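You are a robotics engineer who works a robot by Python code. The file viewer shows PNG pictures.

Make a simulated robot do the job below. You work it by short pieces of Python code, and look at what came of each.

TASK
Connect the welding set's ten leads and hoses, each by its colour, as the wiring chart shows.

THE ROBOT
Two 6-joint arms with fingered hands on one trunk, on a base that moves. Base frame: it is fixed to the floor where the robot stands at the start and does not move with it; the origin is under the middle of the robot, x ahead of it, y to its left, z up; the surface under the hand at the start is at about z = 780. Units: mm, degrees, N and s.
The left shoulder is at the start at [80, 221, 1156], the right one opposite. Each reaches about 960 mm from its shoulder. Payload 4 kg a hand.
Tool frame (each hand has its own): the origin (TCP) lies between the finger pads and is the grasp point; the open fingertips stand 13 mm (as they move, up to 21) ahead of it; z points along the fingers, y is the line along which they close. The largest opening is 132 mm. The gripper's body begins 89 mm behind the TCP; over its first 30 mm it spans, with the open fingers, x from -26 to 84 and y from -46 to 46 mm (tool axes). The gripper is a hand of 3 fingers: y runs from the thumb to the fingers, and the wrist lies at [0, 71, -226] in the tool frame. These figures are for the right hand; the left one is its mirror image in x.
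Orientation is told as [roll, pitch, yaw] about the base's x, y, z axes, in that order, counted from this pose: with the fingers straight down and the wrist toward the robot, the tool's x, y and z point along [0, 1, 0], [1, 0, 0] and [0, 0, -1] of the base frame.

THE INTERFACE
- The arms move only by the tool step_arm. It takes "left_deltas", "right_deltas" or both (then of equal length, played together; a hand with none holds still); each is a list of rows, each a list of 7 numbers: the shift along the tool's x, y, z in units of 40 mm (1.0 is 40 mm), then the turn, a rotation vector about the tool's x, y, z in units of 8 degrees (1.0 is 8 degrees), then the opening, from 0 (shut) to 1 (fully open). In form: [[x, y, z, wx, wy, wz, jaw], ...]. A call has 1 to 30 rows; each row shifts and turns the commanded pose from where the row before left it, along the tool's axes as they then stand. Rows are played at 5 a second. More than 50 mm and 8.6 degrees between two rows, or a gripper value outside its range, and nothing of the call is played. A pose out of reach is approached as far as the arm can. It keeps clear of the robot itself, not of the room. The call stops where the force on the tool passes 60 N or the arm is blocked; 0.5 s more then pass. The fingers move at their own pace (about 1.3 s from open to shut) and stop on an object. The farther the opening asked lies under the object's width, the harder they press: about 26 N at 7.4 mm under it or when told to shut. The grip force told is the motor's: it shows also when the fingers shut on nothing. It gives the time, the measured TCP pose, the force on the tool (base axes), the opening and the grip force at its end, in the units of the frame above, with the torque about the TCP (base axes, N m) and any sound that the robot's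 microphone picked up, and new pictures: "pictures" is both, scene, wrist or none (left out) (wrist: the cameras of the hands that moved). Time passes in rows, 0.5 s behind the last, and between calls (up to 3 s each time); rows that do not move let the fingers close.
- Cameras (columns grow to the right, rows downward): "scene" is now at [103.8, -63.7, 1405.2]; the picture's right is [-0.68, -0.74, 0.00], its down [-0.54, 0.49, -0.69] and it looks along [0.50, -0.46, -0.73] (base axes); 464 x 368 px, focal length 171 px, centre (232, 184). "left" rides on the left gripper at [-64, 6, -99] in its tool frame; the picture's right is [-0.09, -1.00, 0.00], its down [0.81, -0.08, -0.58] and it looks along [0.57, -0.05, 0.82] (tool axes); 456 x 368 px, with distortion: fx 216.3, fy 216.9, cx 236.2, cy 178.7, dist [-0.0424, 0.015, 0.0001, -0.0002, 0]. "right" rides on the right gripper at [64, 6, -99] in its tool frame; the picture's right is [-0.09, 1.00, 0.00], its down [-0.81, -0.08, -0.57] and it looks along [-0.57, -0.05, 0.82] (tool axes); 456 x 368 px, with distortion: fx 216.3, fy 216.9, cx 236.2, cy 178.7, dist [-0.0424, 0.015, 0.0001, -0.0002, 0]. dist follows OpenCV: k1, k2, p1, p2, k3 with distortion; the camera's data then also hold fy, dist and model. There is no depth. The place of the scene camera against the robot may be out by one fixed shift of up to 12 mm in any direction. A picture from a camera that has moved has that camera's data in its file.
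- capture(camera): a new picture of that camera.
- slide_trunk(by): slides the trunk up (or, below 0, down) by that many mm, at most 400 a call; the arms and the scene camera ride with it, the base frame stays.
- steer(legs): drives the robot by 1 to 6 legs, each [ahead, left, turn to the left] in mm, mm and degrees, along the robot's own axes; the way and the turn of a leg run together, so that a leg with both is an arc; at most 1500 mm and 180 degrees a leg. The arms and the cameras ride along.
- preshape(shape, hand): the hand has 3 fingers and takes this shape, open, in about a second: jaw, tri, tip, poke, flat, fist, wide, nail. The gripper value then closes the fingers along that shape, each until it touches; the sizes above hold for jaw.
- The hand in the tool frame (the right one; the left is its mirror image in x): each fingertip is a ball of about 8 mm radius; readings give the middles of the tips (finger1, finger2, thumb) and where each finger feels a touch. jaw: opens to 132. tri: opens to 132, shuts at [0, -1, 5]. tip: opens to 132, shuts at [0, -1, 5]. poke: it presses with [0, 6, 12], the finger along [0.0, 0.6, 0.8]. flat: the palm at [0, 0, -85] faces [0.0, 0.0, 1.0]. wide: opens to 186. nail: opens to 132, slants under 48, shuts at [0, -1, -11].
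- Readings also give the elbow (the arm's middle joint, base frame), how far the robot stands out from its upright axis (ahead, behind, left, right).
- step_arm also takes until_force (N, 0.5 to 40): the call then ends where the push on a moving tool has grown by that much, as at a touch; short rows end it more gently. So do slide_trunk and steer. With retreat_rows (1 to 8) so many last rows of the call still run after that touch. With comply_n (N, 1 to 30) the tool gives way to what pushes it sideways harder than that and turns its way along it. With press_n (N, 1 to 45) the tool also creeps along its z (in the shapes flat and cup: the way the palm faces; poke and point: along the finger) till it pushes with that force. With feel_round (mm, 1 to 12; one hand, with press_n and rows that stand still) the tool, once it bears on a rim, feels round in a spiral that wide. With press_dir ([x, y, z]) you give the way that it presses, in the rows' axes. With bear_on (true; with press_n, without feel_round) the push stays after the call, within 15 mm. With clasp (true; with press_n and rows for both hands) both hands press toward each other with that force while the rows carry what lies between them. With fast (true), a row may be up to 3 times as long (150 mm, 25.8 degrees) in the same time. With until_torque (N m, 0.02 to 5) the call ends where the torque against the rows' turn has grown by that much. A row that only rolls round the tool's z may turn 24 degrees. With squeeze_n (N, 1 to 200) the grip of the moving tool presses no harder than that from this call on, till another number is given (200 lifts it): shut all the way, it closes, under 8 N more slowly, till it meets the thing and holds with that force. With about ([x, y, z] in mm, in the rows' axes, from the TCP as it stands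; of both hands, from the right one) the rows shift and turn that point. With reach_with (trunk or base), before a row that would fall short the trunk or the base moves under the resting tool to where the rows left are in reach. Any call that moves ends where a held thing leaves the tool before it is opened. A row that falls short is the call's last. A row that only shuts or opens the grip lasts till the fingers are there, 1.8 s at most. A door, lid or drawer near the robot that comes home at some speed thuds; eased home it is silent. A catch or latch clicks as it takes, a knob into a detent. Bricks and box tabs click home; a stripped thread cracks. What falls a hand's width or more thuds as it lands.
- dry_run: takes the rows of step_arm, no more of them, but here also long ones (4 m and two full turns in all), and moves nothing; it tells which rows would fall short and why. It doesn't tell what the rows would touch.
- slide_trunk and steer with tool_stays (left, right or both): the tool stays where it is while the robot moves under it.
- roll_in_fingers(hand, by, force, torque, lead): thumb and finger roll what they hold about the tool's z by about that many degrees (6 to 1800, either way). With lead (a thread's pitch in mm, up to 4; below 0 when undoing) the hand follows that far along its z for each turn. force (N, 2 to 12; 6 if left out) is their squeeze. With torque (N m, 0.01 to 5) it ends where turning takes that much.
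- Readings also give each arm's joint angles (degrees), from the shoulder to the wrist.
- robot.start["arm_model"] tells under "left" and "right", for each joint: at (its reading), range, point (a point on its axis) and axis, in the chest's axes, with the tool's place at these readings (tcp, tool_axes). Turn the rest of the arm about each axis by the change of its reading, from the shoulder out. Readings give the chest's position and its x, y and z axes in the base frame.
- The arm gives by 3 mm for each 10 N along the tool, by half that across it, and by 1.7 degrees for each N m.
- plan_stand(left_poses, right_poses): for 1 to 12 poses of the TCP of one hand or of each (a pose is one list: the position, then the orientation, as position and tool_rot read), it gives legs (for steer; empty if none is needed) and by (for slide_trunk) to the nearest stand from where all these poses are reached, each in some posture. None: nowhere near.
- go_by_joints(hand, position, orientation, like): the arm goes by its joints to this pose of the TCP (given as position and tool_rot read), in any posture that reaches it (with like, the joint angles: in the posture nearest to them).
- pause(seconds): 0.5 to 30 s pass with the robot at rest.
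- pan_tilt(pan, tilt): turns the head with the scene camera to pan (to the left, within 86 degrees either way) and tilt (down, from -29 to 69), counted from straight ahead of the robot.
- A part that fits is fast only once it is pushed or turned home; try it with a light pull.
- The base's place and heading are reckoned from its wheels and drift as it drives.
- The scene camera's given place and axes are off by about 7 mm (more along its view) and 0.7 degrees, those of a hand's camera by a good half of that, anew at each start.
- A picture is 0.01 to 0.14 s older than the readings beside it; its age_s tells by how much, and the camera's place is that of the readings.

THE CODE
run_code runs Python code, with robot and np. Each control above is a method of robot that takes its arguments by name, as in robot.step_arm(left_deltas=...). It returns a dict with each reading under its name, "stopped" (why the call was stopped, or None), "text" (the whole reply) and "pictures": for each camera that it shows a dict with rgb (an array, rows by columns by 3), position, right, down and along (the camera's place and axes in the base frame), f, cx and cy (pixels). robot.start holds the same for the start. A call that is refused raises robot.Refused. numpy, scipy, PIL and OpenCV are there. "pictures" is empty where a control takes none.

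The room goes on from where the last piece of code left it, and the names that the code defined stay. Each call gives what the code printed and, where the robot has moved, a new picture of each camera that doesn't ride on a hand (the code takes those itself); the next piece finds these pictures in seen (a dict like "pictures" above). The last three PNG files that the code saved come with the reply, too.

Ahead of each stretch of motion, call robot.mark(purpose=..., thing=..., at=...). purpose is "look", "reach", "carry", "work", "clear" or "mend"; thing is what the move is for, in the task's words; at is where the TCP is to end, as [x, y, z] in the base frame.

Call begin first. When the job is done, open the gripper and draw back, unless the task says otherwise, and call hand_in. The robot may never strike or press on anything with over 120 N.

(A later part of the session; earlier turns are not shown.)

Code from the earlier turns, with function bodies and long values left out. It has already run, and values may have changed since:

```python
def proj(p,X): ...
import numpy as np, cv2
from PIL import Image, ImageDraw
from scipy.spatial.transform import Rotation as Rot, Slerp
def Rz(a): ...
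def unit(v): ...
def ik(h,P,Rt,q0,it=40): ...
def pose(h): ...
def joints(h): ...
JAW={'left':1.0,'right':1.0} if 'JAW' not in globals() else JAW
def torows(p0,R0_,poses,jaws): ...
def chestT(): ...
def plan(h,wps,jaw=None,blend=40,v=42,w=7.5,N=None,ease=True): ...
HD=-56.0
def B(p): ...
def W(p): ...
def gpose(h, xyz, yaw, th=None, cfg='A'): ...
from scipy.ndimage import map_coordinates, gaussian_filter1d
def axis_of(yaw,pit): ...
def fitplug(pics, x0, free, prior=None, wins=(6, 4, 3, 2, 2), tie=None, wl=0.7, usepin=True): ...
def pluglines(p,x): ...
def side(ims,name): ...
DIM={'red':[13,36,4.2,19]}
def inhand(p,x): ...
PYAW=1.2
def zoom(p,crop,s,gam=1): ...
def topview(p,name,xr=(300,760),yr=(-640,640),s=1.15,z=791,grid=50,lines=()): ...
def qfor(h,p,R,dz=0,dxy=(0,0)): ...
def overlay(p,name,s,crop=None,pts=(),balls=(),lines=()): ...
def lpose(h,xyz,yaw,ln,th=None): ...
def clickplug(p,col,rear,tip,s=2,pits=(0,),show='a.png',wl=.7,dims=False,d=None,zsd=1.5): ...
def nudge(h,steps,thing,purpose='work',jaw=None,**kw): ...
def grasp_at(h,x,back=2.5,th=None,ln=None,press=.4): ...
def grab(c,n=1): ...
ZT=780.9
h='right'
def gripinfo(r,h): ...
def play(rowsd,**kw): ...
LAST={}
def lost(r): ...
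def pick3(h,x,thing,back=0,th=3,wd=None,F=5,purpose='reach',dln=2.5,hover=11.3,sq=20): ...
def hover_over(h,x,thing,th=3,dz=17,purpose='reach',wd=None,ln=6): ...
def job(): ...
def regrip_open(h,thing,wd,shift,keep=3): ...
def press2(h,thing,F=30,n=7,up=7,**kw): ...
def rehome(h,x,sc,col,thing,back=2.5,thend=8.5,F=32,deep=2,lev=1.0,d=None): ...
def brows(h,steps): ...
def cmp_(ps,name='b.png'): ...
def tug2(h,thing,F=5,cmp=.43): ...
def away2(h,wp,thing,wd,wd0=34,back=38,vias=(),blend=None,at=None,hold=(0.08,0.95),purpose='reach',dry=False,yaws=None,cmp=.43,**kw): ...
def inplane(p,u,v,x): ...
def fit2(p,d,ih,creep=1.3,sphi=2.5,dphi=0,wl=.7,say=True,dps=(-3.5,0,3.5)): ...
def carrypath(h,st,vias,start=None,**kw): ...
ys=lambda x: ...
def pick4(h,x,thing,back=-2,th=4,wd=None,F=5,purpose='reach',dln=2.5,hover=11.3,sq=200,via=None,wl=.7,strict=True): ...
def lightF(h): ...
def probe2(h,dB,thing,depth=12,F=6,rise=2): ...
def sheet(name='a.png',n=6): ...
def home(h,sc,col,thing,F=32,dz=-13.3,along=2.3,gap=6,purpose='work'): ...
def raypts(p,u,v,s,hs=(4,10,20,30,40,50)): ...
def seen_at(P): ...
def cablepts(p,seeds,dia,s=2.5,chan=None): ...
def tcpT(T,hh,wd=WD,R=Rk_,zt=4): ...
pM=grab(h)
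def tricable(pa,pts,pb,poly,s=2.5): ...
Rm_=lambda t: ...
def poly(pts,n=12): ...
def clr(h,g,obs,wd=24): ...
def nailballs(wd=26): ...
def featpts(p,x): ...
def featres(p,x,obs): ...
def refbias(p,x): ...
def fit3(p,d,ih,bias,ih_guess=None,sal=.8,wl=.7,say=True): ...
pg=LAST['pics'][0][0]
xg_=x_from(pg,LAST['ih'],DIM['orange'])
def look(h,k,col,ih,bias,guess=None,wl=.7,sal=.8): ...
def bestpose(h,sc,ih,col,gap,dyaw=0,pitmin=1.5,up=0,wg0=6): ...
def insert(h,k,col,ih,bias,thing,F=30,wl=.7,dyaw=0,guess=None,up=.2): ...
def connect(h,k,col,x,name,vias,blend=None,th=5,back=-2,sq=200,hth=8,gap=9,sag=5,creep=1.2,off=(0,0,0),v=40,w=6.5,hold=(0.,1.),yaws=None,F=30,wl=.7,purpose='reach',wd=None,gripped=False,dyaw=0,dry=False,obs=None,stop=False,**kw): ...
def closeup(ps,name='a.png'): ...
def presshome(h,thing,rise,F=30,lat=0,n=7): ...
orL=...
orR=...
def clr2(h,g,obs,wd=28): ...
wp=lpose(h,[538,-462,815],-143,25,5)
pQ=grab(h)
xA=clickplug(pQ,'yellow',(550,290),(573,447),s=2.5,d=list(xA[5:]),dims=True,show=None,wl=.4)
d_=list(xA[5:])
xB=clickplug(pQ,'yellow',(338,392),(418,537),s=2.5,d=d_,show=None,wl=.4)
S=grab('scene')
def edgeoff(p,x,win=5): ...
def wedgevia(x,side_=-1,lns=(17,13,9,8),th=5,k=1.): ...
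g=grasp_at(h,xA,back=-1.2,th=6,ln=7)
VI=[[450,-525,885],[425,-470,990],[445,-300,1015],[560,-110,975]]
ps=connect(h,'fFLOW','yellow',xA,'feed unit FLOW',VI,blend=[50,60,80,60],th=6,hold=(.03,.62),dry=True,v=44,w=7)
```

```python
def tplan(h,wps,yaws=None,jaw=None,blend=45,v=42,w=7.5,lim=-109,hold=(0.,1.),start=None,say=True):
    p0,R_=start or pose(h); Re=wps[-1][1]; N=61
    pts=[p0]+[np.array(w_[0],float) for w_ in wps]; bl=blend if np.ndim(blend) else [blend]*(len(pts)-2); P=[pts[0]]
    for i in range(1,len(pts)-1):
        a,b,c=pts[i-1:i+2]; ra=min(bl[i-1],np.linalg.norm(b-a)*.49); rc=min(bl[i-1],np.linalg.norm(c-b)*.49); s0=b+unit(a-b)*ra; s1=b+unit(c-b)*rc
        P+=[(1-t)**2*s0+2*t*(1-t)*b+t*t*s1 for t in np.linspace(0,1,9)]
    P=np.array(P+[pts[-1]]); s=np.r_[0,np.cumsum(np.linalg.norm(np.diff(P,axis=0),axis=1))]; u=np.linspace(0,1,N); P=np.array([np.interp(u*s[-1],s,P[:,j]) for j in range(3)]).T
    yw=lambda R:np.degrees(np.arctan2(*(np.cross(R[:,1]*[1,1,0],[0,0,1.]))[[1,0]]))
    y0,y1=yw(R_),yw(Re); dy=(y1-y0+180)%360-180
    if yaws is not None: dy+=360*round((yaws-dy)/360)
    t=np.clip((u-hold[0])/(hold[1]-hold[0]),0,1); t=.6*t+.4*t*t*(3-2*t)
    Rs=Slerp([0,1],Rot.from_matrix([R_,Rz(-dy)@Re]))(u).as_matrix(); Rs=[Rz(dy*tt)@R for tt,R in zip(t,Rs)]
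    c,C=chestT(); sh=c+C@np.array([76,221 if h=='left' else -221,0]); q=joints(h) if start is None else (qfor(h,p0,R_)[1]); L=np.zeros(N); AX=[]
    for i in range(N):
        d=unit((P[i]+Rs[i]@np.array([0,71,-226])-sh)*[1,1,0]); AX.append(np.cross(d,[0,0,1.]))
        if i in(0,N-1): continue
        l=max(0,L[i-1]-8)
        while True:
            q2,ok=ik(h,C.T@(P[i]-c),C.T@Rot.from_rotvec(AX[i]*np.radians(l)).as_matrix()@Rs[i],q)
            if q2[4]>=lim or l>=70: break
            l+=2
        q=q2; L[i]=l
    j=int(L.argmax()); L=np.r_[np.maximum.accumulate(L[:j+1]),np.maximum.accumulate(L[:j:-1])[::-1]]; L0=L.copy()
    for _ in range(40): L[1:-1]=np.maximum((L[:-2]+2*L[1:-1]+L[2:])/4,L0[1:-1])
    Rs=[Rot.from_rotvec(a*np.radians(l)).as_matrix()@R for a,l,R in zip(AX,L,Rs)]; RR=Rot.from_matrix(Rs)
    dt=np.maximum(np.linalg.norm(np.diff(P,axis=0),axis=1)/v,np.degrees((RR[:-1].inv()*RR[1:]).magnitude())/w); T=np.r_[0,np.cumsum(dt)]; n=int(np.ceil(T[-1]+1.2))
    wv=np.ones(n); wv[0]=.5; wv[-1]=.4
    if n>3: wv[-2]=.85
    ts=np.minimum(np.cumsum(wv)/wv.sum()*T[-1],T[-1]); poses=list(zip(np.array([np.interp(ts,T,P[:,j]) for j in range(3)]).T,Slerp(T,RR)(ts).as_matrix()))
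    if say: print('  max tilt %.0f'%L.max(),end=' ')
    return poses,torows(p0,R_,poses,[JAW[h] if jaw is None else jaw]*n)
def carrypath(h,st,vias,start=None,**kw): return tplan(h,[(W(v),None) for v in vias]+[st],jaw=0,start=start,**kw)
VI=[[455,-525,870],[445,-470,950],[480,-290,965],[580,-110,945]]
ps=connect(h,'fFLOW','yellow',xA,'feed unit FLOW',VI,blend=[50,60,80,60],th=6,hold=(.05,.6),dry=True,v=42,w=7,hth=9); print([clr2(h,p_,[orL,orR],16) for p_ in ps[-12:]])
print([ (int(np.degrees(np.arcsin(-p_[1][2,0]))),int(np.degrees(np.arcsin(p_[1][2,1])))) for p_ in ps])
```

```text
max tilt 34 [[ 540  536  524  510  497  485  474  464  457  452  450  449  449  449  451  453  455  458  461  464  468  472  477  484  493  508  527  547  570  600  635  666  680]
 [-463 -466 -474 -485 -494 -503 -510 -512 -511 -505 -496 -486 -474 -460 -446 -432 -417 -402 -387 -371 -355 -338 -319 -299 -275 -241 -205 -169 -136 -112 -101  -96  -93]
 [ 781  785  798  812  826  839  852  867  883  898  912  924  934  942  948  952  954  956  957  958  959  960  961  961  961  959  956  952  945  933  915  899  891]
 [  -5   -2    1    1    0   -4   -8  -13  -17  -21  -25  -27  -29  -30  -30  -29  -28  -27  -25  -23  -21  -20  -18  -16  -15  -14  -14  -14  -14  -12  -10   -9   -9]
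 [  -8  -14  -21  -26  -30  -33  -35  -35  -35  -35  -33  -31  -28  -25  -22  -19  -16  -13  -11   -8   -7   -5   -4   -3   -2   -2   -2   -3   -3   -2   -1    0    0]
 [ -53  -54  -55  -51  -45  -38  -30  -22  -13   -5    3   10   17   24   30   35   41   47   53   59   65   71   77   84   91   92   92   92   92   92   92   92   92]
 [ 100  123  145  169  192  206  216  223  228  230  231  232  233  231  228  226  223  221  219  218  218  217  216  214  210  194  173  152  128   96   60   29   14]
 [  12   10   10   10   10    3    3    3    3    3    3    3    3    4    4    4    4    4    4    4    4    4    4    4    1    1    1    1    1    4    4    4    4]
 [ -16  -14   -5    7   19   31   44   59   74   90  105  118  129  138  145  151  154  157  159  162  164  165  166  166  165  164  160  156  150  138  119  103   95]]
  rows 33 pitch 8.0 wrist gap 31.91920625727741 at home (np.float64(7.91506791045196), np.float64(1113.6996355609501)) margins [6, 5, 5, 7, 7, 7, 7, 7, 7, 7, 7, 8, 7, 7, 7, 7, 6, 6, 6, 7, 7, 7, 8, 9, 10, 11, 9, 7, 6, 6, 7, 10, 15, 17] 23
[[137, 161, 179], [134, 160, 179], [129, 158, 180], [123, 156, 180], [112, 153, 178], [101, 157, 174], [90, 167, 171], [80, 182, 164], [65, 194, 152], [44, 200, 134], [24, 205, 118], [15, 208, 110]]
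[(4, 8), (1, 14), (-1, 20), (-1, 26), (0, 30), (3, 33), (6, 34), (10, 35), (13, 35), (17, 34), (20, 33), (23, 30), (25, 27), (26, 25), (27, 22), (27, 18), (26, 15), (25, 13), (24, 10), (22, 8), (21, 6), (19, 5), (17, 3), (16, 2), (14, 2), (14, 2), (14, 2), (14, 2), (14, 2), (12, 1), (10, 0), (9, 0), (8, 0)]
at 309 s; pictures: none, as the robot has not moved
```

```python
def insert(h,k,col,ih,bias,thing,F=30,wl=.7,dyaw=0,guess=None,up=.2):
    d=DIM[col]; n=axis_of(PYAW,0); nb=Rz(-HD)@n
    p,x,ih1,sc,dB,ok=look(h,k,col,ih,bias,guess,wl)
    if not ok or np.abs(dB[1:]).max()>18 or not 0<dB[0]<28: print('  DOUBT'); return 'doubt'
    g,pt,th,wg=bestpose(h,sc,ih1,col,2.8,dyaw); poses,rows=plan(h,[g],v=7,w=3.5); print('  shift',B(g[0])-B(pose(h)[0]),'pitch %.1f tilt %.1f wrist gap %.0f rows %d'%(pt,th,wg,len(rows)))
    robot.mark(purpose='carry',thing=thing,at=(g[0]+8*n).round().tolist()); r=play({h:rows}); gripinfo(r,h)
    if r['stopped']: return 'stopped'
    for attempt in range(3):
        p,x,ih1,sc,dB,ok=look(h,k,col,ih,bias,ih1,wl)
        if not ok or np.abs(dB[1:]).max()>6: print('  DOUBT'); return 'doubt'
        L=dB@nb
        if attempt and L<-2.3 and np.abs(dB[1:]).max()<2.2: break
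        if attempt==2: return 'missed'
        lat=dB-L*nb+[0,0,up]; rest=L+7.5; sag=np.sin(np.radians(max(x[4]-2,0)))*8
        first=[lat+nb*(L-1.8)] if (np.linalg.norm(lat)>.8 or L<1.5) else []; rest-=(L-1.8) if first else 0
        r=nudge(h,first+[nb*rest*.3+(0 if first else lat),nb*rest*.35+[0,0,sag*.3],nb*rest*.35+[0,0,sag*.7]],thing,purpose='carry',until_force=7); gripinfo(r,h)
        if lost(r): return 'lost'
    rise=float(np.clip(np.sin(np.radians(x[4]-1.5))*(d[1]/2+d[3]+L),0,7))*.85; lat=float(np.sin(np.radians(x[3]-PYAW))*(d[1]/2+d[3]+L)*.6)
    r=presshome(h,thing,rise,F,lat)
    return 'snap' if 'snap' in str(r.get('heard')) else 'pressed'
r,ih=pick4(h,xA,'yellow plug',back=-1.2,th=8,wd=30,via=wedgevia(xA,th=8),wl=.4,strict=False)
p_=LAST['pics'][0][0]; print(refbias(p_,LAST['xo'])); ob=edgeoff(p_,LAST['xo'],4)
im=overlay(p_,None,7,(190,120,280,235),lines=LAST['pics'][0][1]); dr=ImageDraw.Draw(im)
for u,v in ob: dr.ellipse([(u-190+.5)*7-3,(v-120+.5)*7-3,(u-190+.5)*7+3,(v-120+.5)*7+3],outline=(255,0,0))
side([overlay(p_,None,2),im],'a.png')
```

```text
right margin 4.7 end q [  27.   35.   42.    9. -109.   30.]
t 310.1 stopped: None {}
  right [97.8, -628.0, 782.6] [-8.0, -7.4, -109.2] F [-0.8, 0.1, 0.1] M [0.06, -0.02, 0.01] w 29.4 g 0.0 q [  27.    33.7   45.     8.8 -110.7   30.6]
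  >> right_touch: [-, -, [5.1, -22.9, -0.4]]
  >> right joints allow a turn about the tool's z of: [140.0, -200.0]
  >> stops so far: 1
t 313.0 stopped: None {}
  right [98.9, -629.2, 777.9] [-8.0, -7.6, -109.3] F [-0.2, -1.1, 4.6] M [0.08, 0.02, 0.03] w 15.9 g 26.0 q [  26.9   34.2   43.5    8.7 -109.5   30.5]
  >> left_mean force: [0.06, 0.05, -0.27]
  >> right_mean force: [0.09, 0.34, 2.74]
  >> right_touch: [[9.8, 11.1, -11.0], [-11.2, 9.7, -11.2], [-0.4, -9.1, -14.0]]
  >> right joints allow a turn about the tool's z of: [140.0, -200.0]
  >> stops so far: 1
  t 313.0 width 15.9 tips [[12.4, 15.8, -10.8], [-11.9, 14.7, -11.8], [0.1, -15.1, -13.5]] touch [[9.8, 11.1, -11.0], [-11.2, 9.7, -11.2], [-0.4, -9.1, -14.0]] F [ 0.8 -0.8  4.6] M [3. 8. 3.]
  bench [ 542.2 -461.1  777.9] aim [ 543.1 -461.3  782.1]
  gripped [ 541.8 -458.6  790.6 -144.5    0. ] err 0.23 [ -0.1  -0.6 -12.4] [-99.   -2.3  13.8]
[0.7 1.6]
at 313 s; pictures: scene, a.png
```

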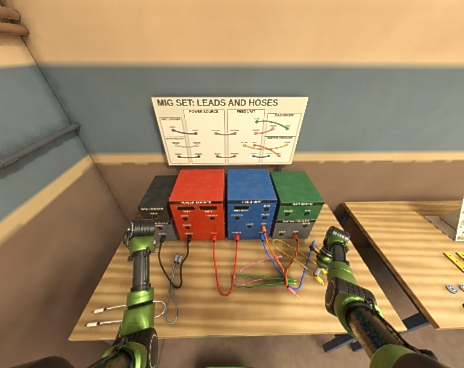

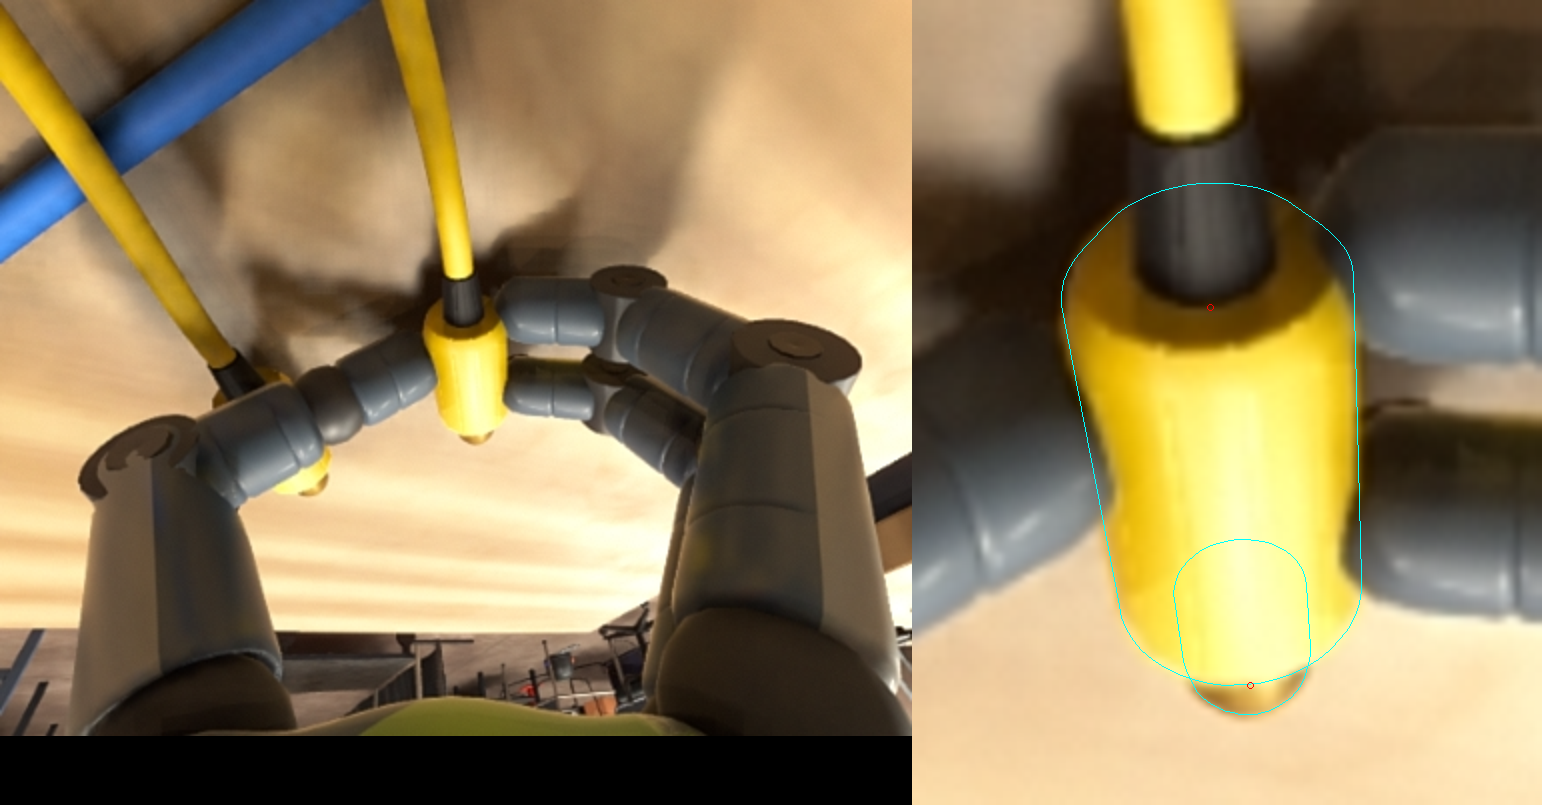

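```python
def shiftgrip(h,col,dx,wl=.7,F=5):
    d=DIM[col]; wd=2*d[0]+5; R_=pose(h)[1]; a=R_.T@axis_of(LAST['xo'][3],0); dn=(R_.T@np.array([0,0,-1.])).tolist()
    robot.mark(purpose='reach',thing=col+' plug, grip a little further forward',at=(pose(h)[0]+R_@a*dx).round().tolist())
    r=play({h:[[0,0,0,0,0,0,wd/132],list(a*dx/40)+[0,0,0,wd/132],[0,0,0,0,0,0,wd/132],[0,0,0,0,0,0,0],[0,0,0,0,0,0,0]]},press_n=F,press_dir=dn,squeeze_n=200); gripinfo(r,h)
    p=grab(h); xo,e=fitplug([p],LAST['xo'],range(4),wins=(5,3,2,2),prior={2:.25},wl=wl); ih=inhand(p,xo); print('  gripped',xo[:5],'err %.2f'%e,ih[0],ih[1]*100)
    LAST.update(pics=[(p,pluglines(p,xo))],ih=ih,xo=xo); return r,ih
r,ih=shiftgrip(h,'yellow',2.5,wl=.4)
assert r[h+'_gripper_width']>15 and .8<ih[0][0]<4
print(connect(h,'fFLOW','yellow',xA,'feed unit FLOW',VI,blend=[50,60,80,60],hold=(.05,.6),v=46,w=7.8,hth=9,gripped=True,wl=.4,sag=3,off=(0,-2,-1),gap=10)); sheet()
S=grab('scene'); topview(S,'b.png',xr=(280,740),yr=(-640,60),s=2)
```

```text
t 315.5 stopped: None {}
  right [96.2, -627.2, 777.4] [-8.3, -7.6, -109.3] F [0.3, -0.1, 3.4] M [0.07, -0.02, -0.03] w 17.5 g 26.2 q [  27.2   34.    43.5    8.6 -109.5   30.3]
  >> left_mean force: [-0.03, 0.11, -0.02]
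  >> right_mean force: [1.5, -0.11, 4.1]
  >> right_touch: [[10.6, 10.5, -13.3], [-10.5, 9.8, -11.6], [-0.4, -9.1, -14.2]]
  >> right joints allow a turn about the tool's z of: [140.0, -200.0]
  >> stops so far: 1
  t 315.5 width 17.5 tips [[12.0, 14.4, -11.1], [-11.9, 14.7, -11.8], [0.3, -14.8, -14.6]] touch [[10.6, 10.5, -13.3], [-10.5, 9.8, -11.6], [-0.4, -9.1, -14.2]] F [0.3 0.2 3.4] M [ 6.  5. -3.]
  gripped [ 541.3 -458.9  790.7 -143.3    0. ] err 0.12 [  1.3  -0.4 -13.5] [-99.   -0.1  14.3]
  max tilt 30 t 321.8 stopped: None {}
  right [479.6, -535.8, 887.1] [-8.9, 0.0, 36.1] F [-0.7, 0.8, -0.3] M [0.0, -0.03, 0.0] w 16.6 g 26.2 q [-19.1  34.6  60.2 -40.9 -97.9 -74.3]
  >> right_touch: [[10.2, 10.0, -12.9], [-12.1, 10.7, -11.0], [-0.9, -10.3, -13.1]]
  >> right joints allow a turn about the tool's z of: [60.0, -90.0]
  >> stops so far: 1
  t 321.8 width 16.6 tips [[12.4, 15.2, -11.8], [-11.8, 14.8, -12.1], [0.3, -15.7, -14.1]] touch [[10.2, 10.0, -12.9], [-12.1, 10.7, -11.0], [-0.9, -10.3, -13.1]] F [-1.1 -0.1 -0.3] M [ 2. -2.  0.]
  held [674.2 -95.4 900.3   2.2   0.3] err 0.42 tip [704.9 -94.2 900.5] in hand [  1.2  -1.3 -12.6] dpitch -0.4 res [ 0.   0.  -0.2 -0.4 -0.1]
  socket [716.  -95.6 903.8] ring err 0.10 n 78 to go [11.1 -1.3  3.3]
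  shift [ 8.5 -1.4  2.7] pitch 1.5 tilt 10.1 wrist gap 12 rows 3
t 323.4 stopped: None {}
  right [483.2, -542.8, 892.1] [-10.1, -0.1, 36.2] F [-0.2, 0.6, -0.2] M [-0.03, 0.0, 0.02] w 16.6 g 25.7 q [-18.8  35.1  59.9 -41.2 -96.9 -73.8]
  >> right_touch: [[11.6, 9.9, -12.8], [-12.0, 9.1, -10.7], [0.1, -9.8, -14.8]]
  >> right joints allow a turn about the tool's z of: [250.0, -90.0]
  >> stops so far: 1
  t 323.4 width 16.6 tips [[12.4, 15.2, -11.8], [-11.8, 14.8, -12.1], [0.3, -15.7, -14.1]] touch [[11.6, 9.9, -12.8], [-12.0, 9.1, -10.7], [0.1, -9.8, -14.8]] F [-0.6  0.2 -0.2] M [-2. -2.  2.]
  held [682.8 -96.4 904.7   2.3   1.5] err 0.30 tip [713.5 -95.2 905.5] in hand [  1.2  -1.3 -12.7] dpitch -0.4 res [ 0.   0.  -0.2 -0.4 -0.1]
  socket [716.1 -94.3 904.8] ring err 0.08 n 63 to go [ 2.6  0.9 -0.7]
t 325.3 stopped: None {}
  right [487.5, -548.5, 892.0] [-10.0, 0.2, 36.1] F [-4.5, 5.4, 0.5] M [-0.07, -0.08, 0.03] w 17.0 g 25.7 q [-18.6  37.   56.4 -41.1 -95.7 -73. ]
  >> right_touch: [[11.7, 9.4, -11.6], [-11.2, 8.9, -12.3], [0.1, -10.2, -13.7]]
  >> right joints allow a turn about the tool's z of: [250.0, -90.0]
  >> stops so far: 1
  went [ 6.5  1.1 -0.5] F [-7.  -0.7  0.5] M [  2.7 -10.3   3. ]
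  t 325.3 width 17.0 tips [[12.4, 15.2, -11.8], [-11.8, 14.8, -12.1], [0.3, -15.7, -14.1]] touch [[11.7, 9.4, -11.6], [-11.2, 8.9, -12.3], [0.1, -10.2, -13.7]] F [-7.  -0.7  0.5] M [  3. -10.   3.]
  held [690.6 -95.5 903.9   1.8   3.4] err 0.45 tip [721.3 -94.5 905.7] in hand [  1.2  -1.6 -12.6] dpitch 1.5 res [ 0.   0.  -0.1 -0.4  0.2]
  socket [716.1 -94.4 904. ] ring err 0.08 n 54 to go [-5.2  0.1 -1.8]
t 327.4 stopped: None {'heard': 'snap'}
  right [493.3, -556.0, 893.0] [-9.8, 0.0, 36.3] F [-17.2, 23.1, 0.2] M [-0.32, -0.37, 0.13] w 17.3 g 25.8 q [-18.2  39.9  51.  -40.8 -93.8 -72.1]
  >> left_mean force: [0.32, 0.21, 0.24]
  >> right_mean force: [-12.51, 16.64, -1.05]
  >> right_touch: [[11.1, 10.2, -11.8], [-12.3, 9.6, -11.2], [0.3, -10.0, -14.8]]
  >> right joints allow a turn about the tool's z of: [50.0, -90.0]
  >> heard: snap
  >> stops so far: 1
  t 327.4 width 17.3 tips [[12.4, 15.2, -11.8], [-11.8, 14.8, -12.1], [0.0, -15.0, -15.0]] touch [[11.1, 10.2, -11.8], [-12.3, 9.6, -11.2], [0.3, -10.0, -14.8]] F [-28.8  -1.3   0.2] M [ 13. -47.  13.]
  went [8.1 0.5 1.3] snap
t 328.3 stopped: None {}
  right [492.7, -554.7, 892.6] [-10.6, -0.3, 36.3] F [2.3, -6.4, -3.6] M [0.08, -0.02, 0.01] w 16.8 g 25.3 q [-18.5  37.5  56.  -41.1 -95.1 -72.9]
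  >> right_touch: [[12.0, 10.1, -11.8], [-11.4, 10.4, -10.8], [0.4, -10.0, -15.1]]
  >> right joints allow a turn about the tool's z of: [250.0, -90.0]
  >> stops so far: 1
  pull: commanded 17.9, went [-2.4  1.   0.1] F [ 6.6 -1.7 -3.6] width 16.8
snap
at 328 s; pictures: scene, a.png, b.png
```

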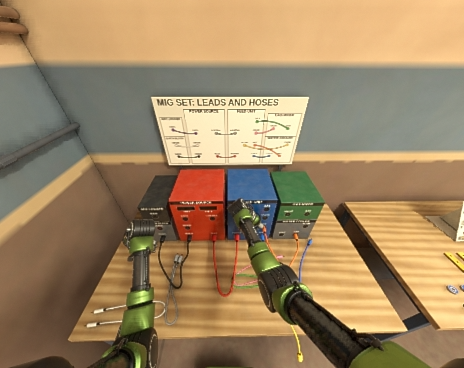

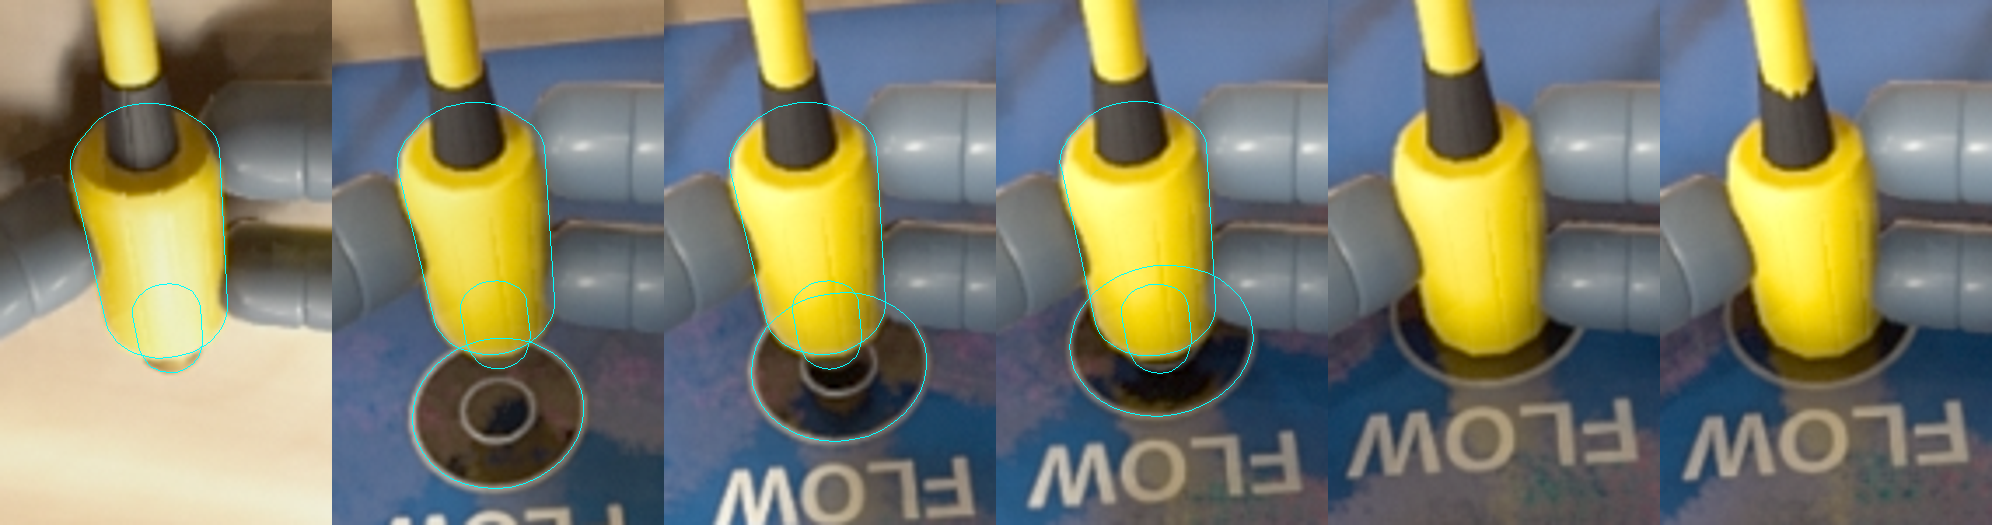

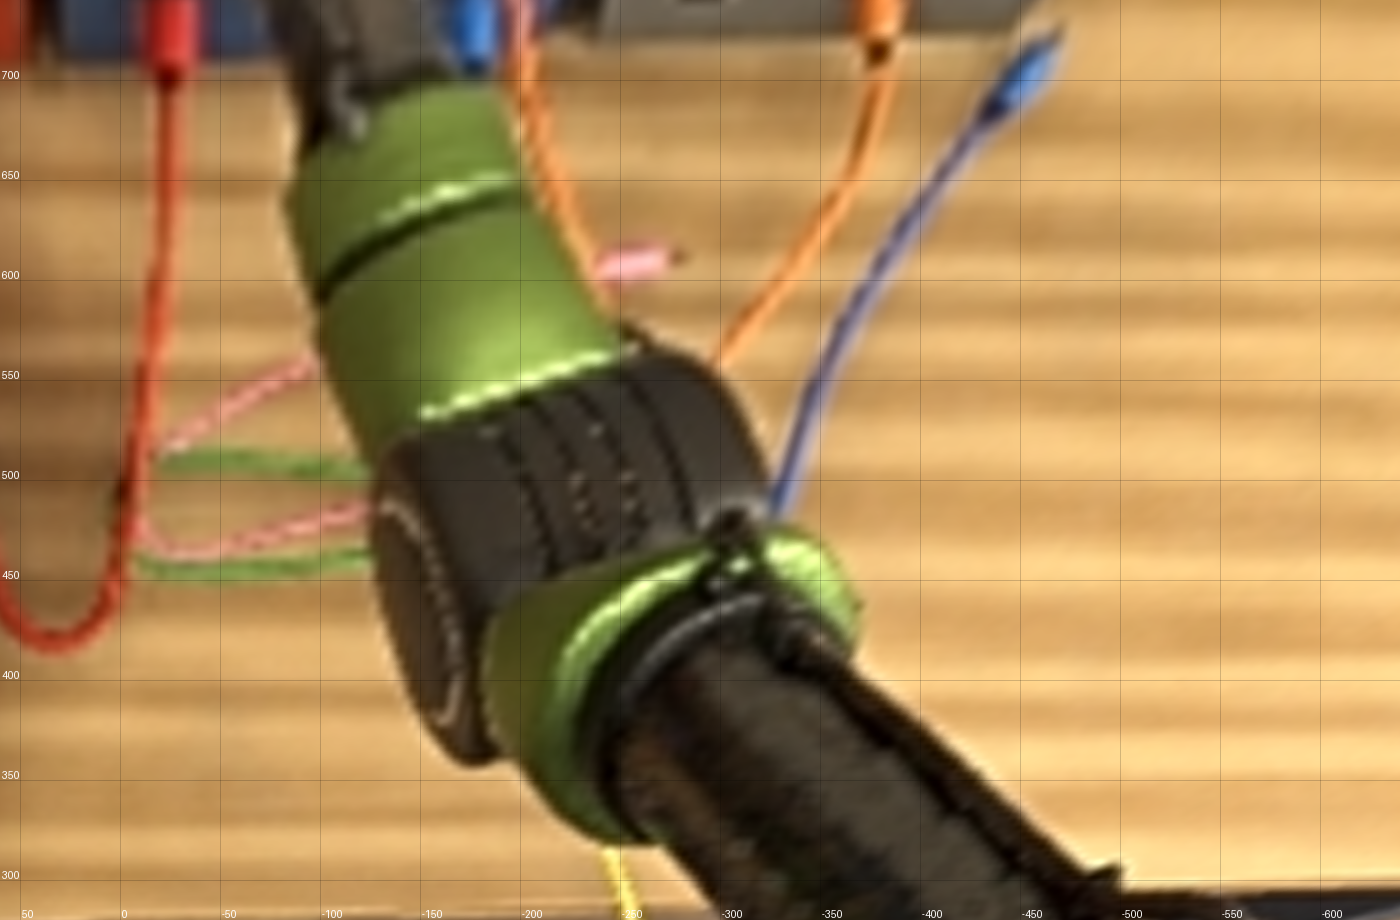

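```python
def openballs(wd):
    w=wd/2+7.7; L=[[((sx,w,4.7),8.3),((sx,w+9,-13),9),((sx,w*.55+32,-52),11.5),((sx,35,-90),12)] for sx in (12,-12)]+[[((0,-w-1,3.8),8.3),((0,-w-11,-12),10),((0,-w*.55-50,-54),13),((0,-35,-92),13)]]; P,Rr_=[],[]
    for ch in L:
        for (a,ra),(b,rb) in zip(ch[:-1],ch[1:]):
            for t in np.linspace(0,1,6): P.append(np.array(a)*(1-t)+np.array(b)*t); Rr_.append(ra*(1-t)+rb*t)
    return np.array(P),np.array(Rr_)
P_,Rr_=openballs(76); overlay(pM,'a.png',2,balls=[(pM['tcp']+pM['R']@a,b) for a,b in zip(P_[::6],Rr_[::6])])
for xy,yw in (((641,-521),-56),((620,-530),-60),((660,-500),-50)):
    print(xy,[(dz,round(qfor(h,*lpose(h,[*xy,778],yw,6,6),dz)[0])) for dz in (0,-20,-40,-60,-80)])
print([(dz,round(qfor(h,*lpose(h,[665,-470,796],-20,0,4),dz)[0]),round(qfor(h,*lpose(h,[630,-420,870],-35,0,6),dz)[0]),round(qfor(h,*gpose(h,[690,-284,816],2,8),dz)[0])) for dz in (0,-20,-40,-60,-80)])
side([zoom(S,(255,300,345,368),8)],'b.png')
```

```text
(641, -521) [(0, -99), (-20, -99), (-40, -99), (-60, -99), (-80, 20)]
(620, -530) [(0, -99), (-20, -99), (-40, -99), (-60, 21), (-80, 16)]
(660, -500) [(0, -99), (-20, -99), (-40, -99), (-60, -99), (-80, 15)]
[(0, -99, 13, 37), (-20, 12, 11, 34), (-40, 24, 8, 31), (-60, 31, 6, 28), (-80, 28, 4, 26)]
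at 328 s; pictures: a.png, b.png
```

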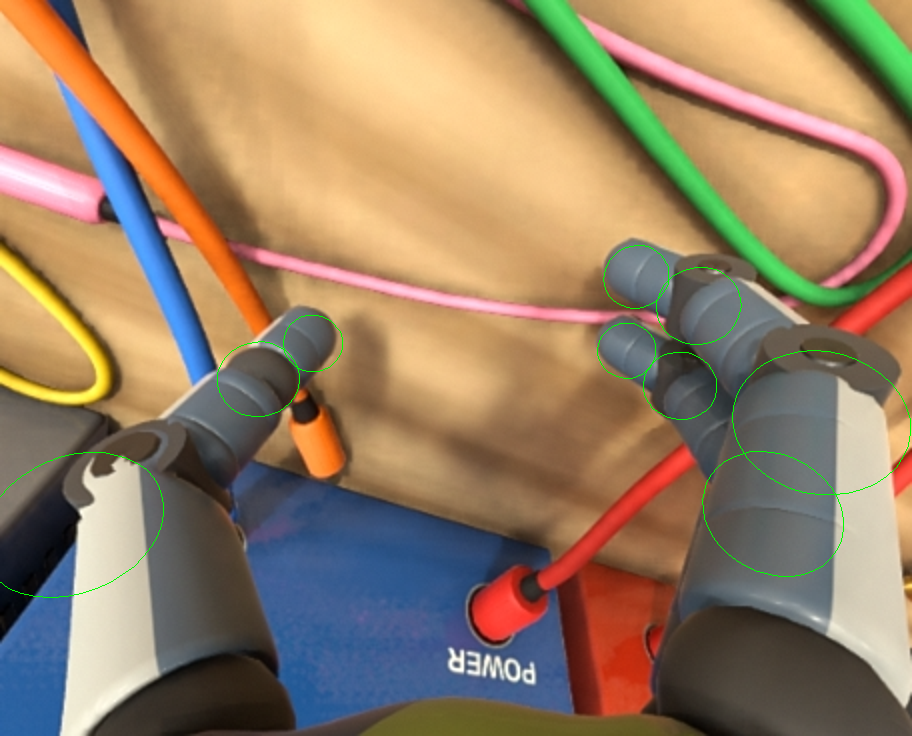

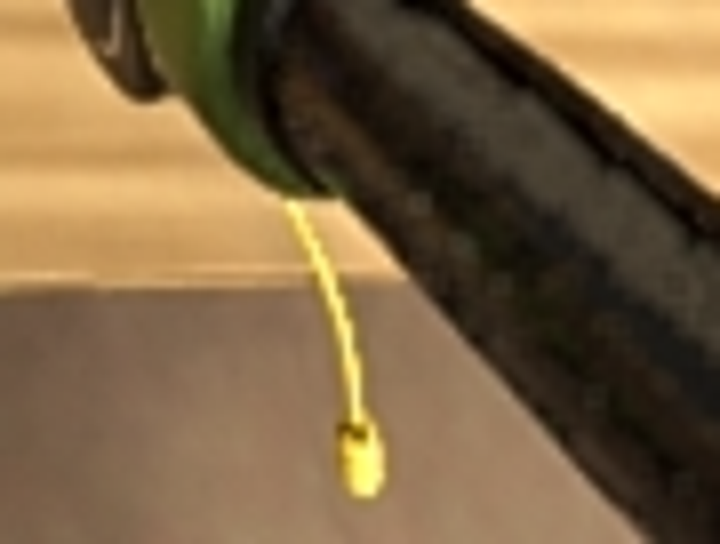

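```python
import inspect
p=grab('scene')
topview(p,'b.png')
```

```text
save (p, name, s=3, crop=None)
ray (p, u, v)
onz (p, u, v, z=780)
proj (p, X)
rpy2R (rpy)
R2rpy (R)
Rz (a)
Ry (a)
Rx (a)
unit (v)
rod (ax, a)
fk (h, q, full=False)
ik (h, P, Rt, q0, it=40)
margin (h, q)
iks (h, P, Rt)
plugR (h, yaw, th, cfg)
upd (r)
pose (h)
joints (h)
jaw_now (h)
dense (wps, blend=40, n=40)
sample (P, R, v=42, w=7.5, N=None, ease=True)
torows (p0, R0_, poses, jaws)
chestT ()
track (h, poses, q=None, dz=0, verbose=True)
plan (h, wps, jaw=None, blend=40, v=42, w=7.5, N=None, ease=True)
brief (r, hs=('left', 'right'))
play (rowsd, **kw)
cap (c)
jpath (h, wps, q_like=None, n=40)
jplan (h, wps, q_like=None, jaw=None, v=42, w=7.5, N=None)
avg (c, n=8)
B (p)
W (p)
tri (obs)
px (x, y, s, x0=0, y0=0)
grab (c, n=1)
overlay (p, name, s, crop=None, pts=(), balls=(), lines=())
gpose (h, xyz, yaw, th=None, cfg='A')
axis_of (yaw, pit)
rings (c, a, prof)
profs (d)
hull2 (p, X)
inside (h, uv, m=0)
contour (p, X, step=1.5)
lab_of (p)
edges (p, uv, nr, win, wl=0.7)
fingermask (p, uv)
fitplug (pics, x0, free, prior=None, wins=(6, 4, 3, 2, 2), tie=None, wl=0.7, usepin=True)
pluglines (p, x)
around (p, X, hw, hh=None)
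side (ims, name)
grasp_pose (h, x, back, dz, th=None)
inhand (p, x)
ringpts (c, R_, t, pyaw=None)
ringscore (p, c, R_, t)
findring (p, c0, R_=19, search=12)
corrected (p, mount, noise=None)
planex (y)
bundle (verbose=True)
socket (k)
recor (p)
tcp_for (h, cen, yaw, pit, ih, Rnow)
standoff (h, k, ih, dim, gap, Rnow=None)
x_from (p, ih, dim)
zoom (p, crop, s, gam=1)
ringdepth (p, k)
tip_of (x)
topview (p, name, xr=(300, 760), yr=(-640, 640), s=1.15, z=791, grid=50, lines=())
qfor (h, p, R, dz=0, dxy=(0, 0))
reach (xy, yaw, z=796, hs=('left', 'right'), dzs=(-100, 0, 100), th=None, dxy=(0, 0))
release (h, wd, wps=(), back=45, blend=30, **kw)
lean (R, yaw, deg)
check (h, poses, rows, need=1.0)
go (h, wps, purpose, thing, at=None, joint=False, like=None, need=1.0, pre=(), **kw)
onTable (r)
seeplug (pics, col, x0, wins=(10, 8, 6, 4, 3, 2, 2), zsd=1.5, show='a.png', wl=0.7, dims=False)
grasp_at (h, x, back=2.5, th=None, ln=None, press=0.4)
addrings (p, keys=None, minn=60, verbose=True)
pick (h, g, thing, wd, v=20, need=0.5)
held (h, col, ih0, pit=None, show='a.png', wl=0.7, usepin=True, p=None)
align (h, sc, ih, col, thing, gap=3.0, pit=None, dyaw=0)
press (h, thing, F=24, n=12, depth=20, **kw)
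tug (h, thing, F=5)
seated (h, k, col, show='a.png', gap0=1, wl=0.7)
_ov (p, name, s, crop=None, pts=(), balls=(), lines=())
handpts (h, wd=40)
clearance (h, poses, wd=40)
show (h, poses)
lpose (h, xyz, yaw, ln, th=None)
wedge (h, g, thing, side_, wd=40, off=12.5, top=16, F=12)
yaw_of (h, R)
lplan (h, wps, yaws=None, jaw=None, blend=45, v=42, w=7.5, lim=-109, hold=(0.0, 1.0), N=None, start=None, q0=None)
run (h, poses, rows, purpose, thing, at=None, need=1.0, wall=4, floor=-2, pre=())
Wp (*xyz)
refit (h, col, ih, k=None, pits=(-3, 0, 3, 6), show='a.png', wl=0.7, p=None, gam=0.7)
inhole (p, k, col, yaws=(0, 5), pits=(-4, 0, 4, 8), gap0=4, wl=0.7, show='a.png')
away (h, wp, thing, wd, wd0=None, back=30, yaws=None, vias=(), blend=None, at=None, hold=(0.08, 0.95), purpose='reach', **kw)
clickplug (p, col, rear, tip, s=2, pits=(0,), show='a.png', wl=0.7, dims=False, d=None, zsd=1.5)
nudge (h, steps, thing, purpose='work', jaw=None, **kw)
ngf (p, sg)
poly (pts, n=12)
cost (m)
ih_of (g, x)
tune (p, col, xh, z=None, show='a.png', wl=0.7, pit=0)
_orth (M)
wristgap (h, p, R)
tipsfor (h, r)
_grab (c, n=2)
probe (h, dB, thing, depth=5, F=3.5, purpose='carry')
pick2 (h, x, thing, back=0.3, th=5, ln=4.5, wd=None, F=7, purpose='reach', approach=None)
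stand (h, k, ih, col, gap=9, pit=4, off=(0, 0, 0))
ballsof (p, T)
_play (rowsd, **kw)
gripinfo (r, h)
armpts (h, q)
gnames (code)
fkcheck (h)
guard ()
pick3 (h, x, thing, back=0, th=3, wd=None, F=5, purpose='reach', dln=2.5, hover=11.3, sq=20)
fit2 (p, d, ih, creep=1.3, sphi=2.5, dphi=0, wl=0.7, say=True, dps=(-3.5, 0, 3.5))
gaps (h, poses)
sheet (name='a.png', n=6)
lost (r)
insert (h, k, col, ih, bias, thing, F=30, wl=0.7, dyaw=0, guess=None, up=0.2)
hover_over (h, x, thing, th=3, dz=17, purpose='reach', wd=None, ln=6)
job ()
regrip_open (h, thing, wd, shift, keep=3)
press2 (h, thing, F=30, n=7, up=7, **kw)
rehome (h, x, sc, col, thing, back=2.5, thend=8.5, F=32, deep=2, lev=1.0, d=None)
brows (h, steps)
cmp_ (ps, name='b.png')
tug2 (h, thing, F=5, cmp=0.43)
away2 (h, wp, thing, wd, wd0=34, back=38, vias=(), blend=None, at=None, hold=(0.08, 0.95), purpose='reach', dry=False, yaws=None, cmp=0.43, **kw)
inplane (p, u, v, x)
probe2 (h, dB, thing, depth=12, F=6, rise=2)
carrypath (h, st, vias, start=None, **kw)
ys (x)
pick4 (h, x, thing, back=-2, th=4, wd=None, F=5, purpose='reach', dln=2.5, hover=11.3, sq=200, via=None, wl=0.7, strict=True)
lightF (h)
home (h, sc, col, thing, F=32, dz=-13.3, along=2.3, gap=6, purpose='work')
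raypts (p, u, v, s, hs=(4, 10, 20, 30, 40, 50))
seen_at (P)
cablepts (p, seeds, dia, s=2.5, chan=None)
tcpT (T, hh, wd=76, R=array([[-0.9,  0.3,  0.1],
       [ 0.3,  1. , -0. ],
       [-0.1, -0. , -1. ]]), zt=4)
tricable (pa, pts, pb, poly, s=2.5)
Rm_ (t)
nailballs (wd=26)
clr (h, g, obs, wd=24)
featpts (p, x)
edgeoff (p, x, win=5)
featres (p, x, obs)
refbias (p, x)
fit3 (p, d, ih, bias, ih_guess=None, sal=0.8, wl=0.7, say=True)
look (h, k, col, ih, bias, guess=None, wl=0.7, sal=0.8)
bestpose (h, sc, ih, col, gap, dyaw=0, pitmin=1.5, up=0, wg0=6)
closeup (ps, name='a.png')
presshome (h, thing, rise, F=30, lat=0, n=7)
clr2 (h, g, obs, wd=28)
wedgevia (x, side_=-1, lns=(17, 13, 9, 8), th=5, k=1.0)
tplan (h, wps, yaws=None, jaw=None, blend=45, v=42, w=7.5, lim=-109, hold=(0.0, 1.0), start=None, say=True)
shiftgrip (h, col, dx, wl=0.7, F=5)
openballs (wd)
at 328 s; pictures: b.png
```

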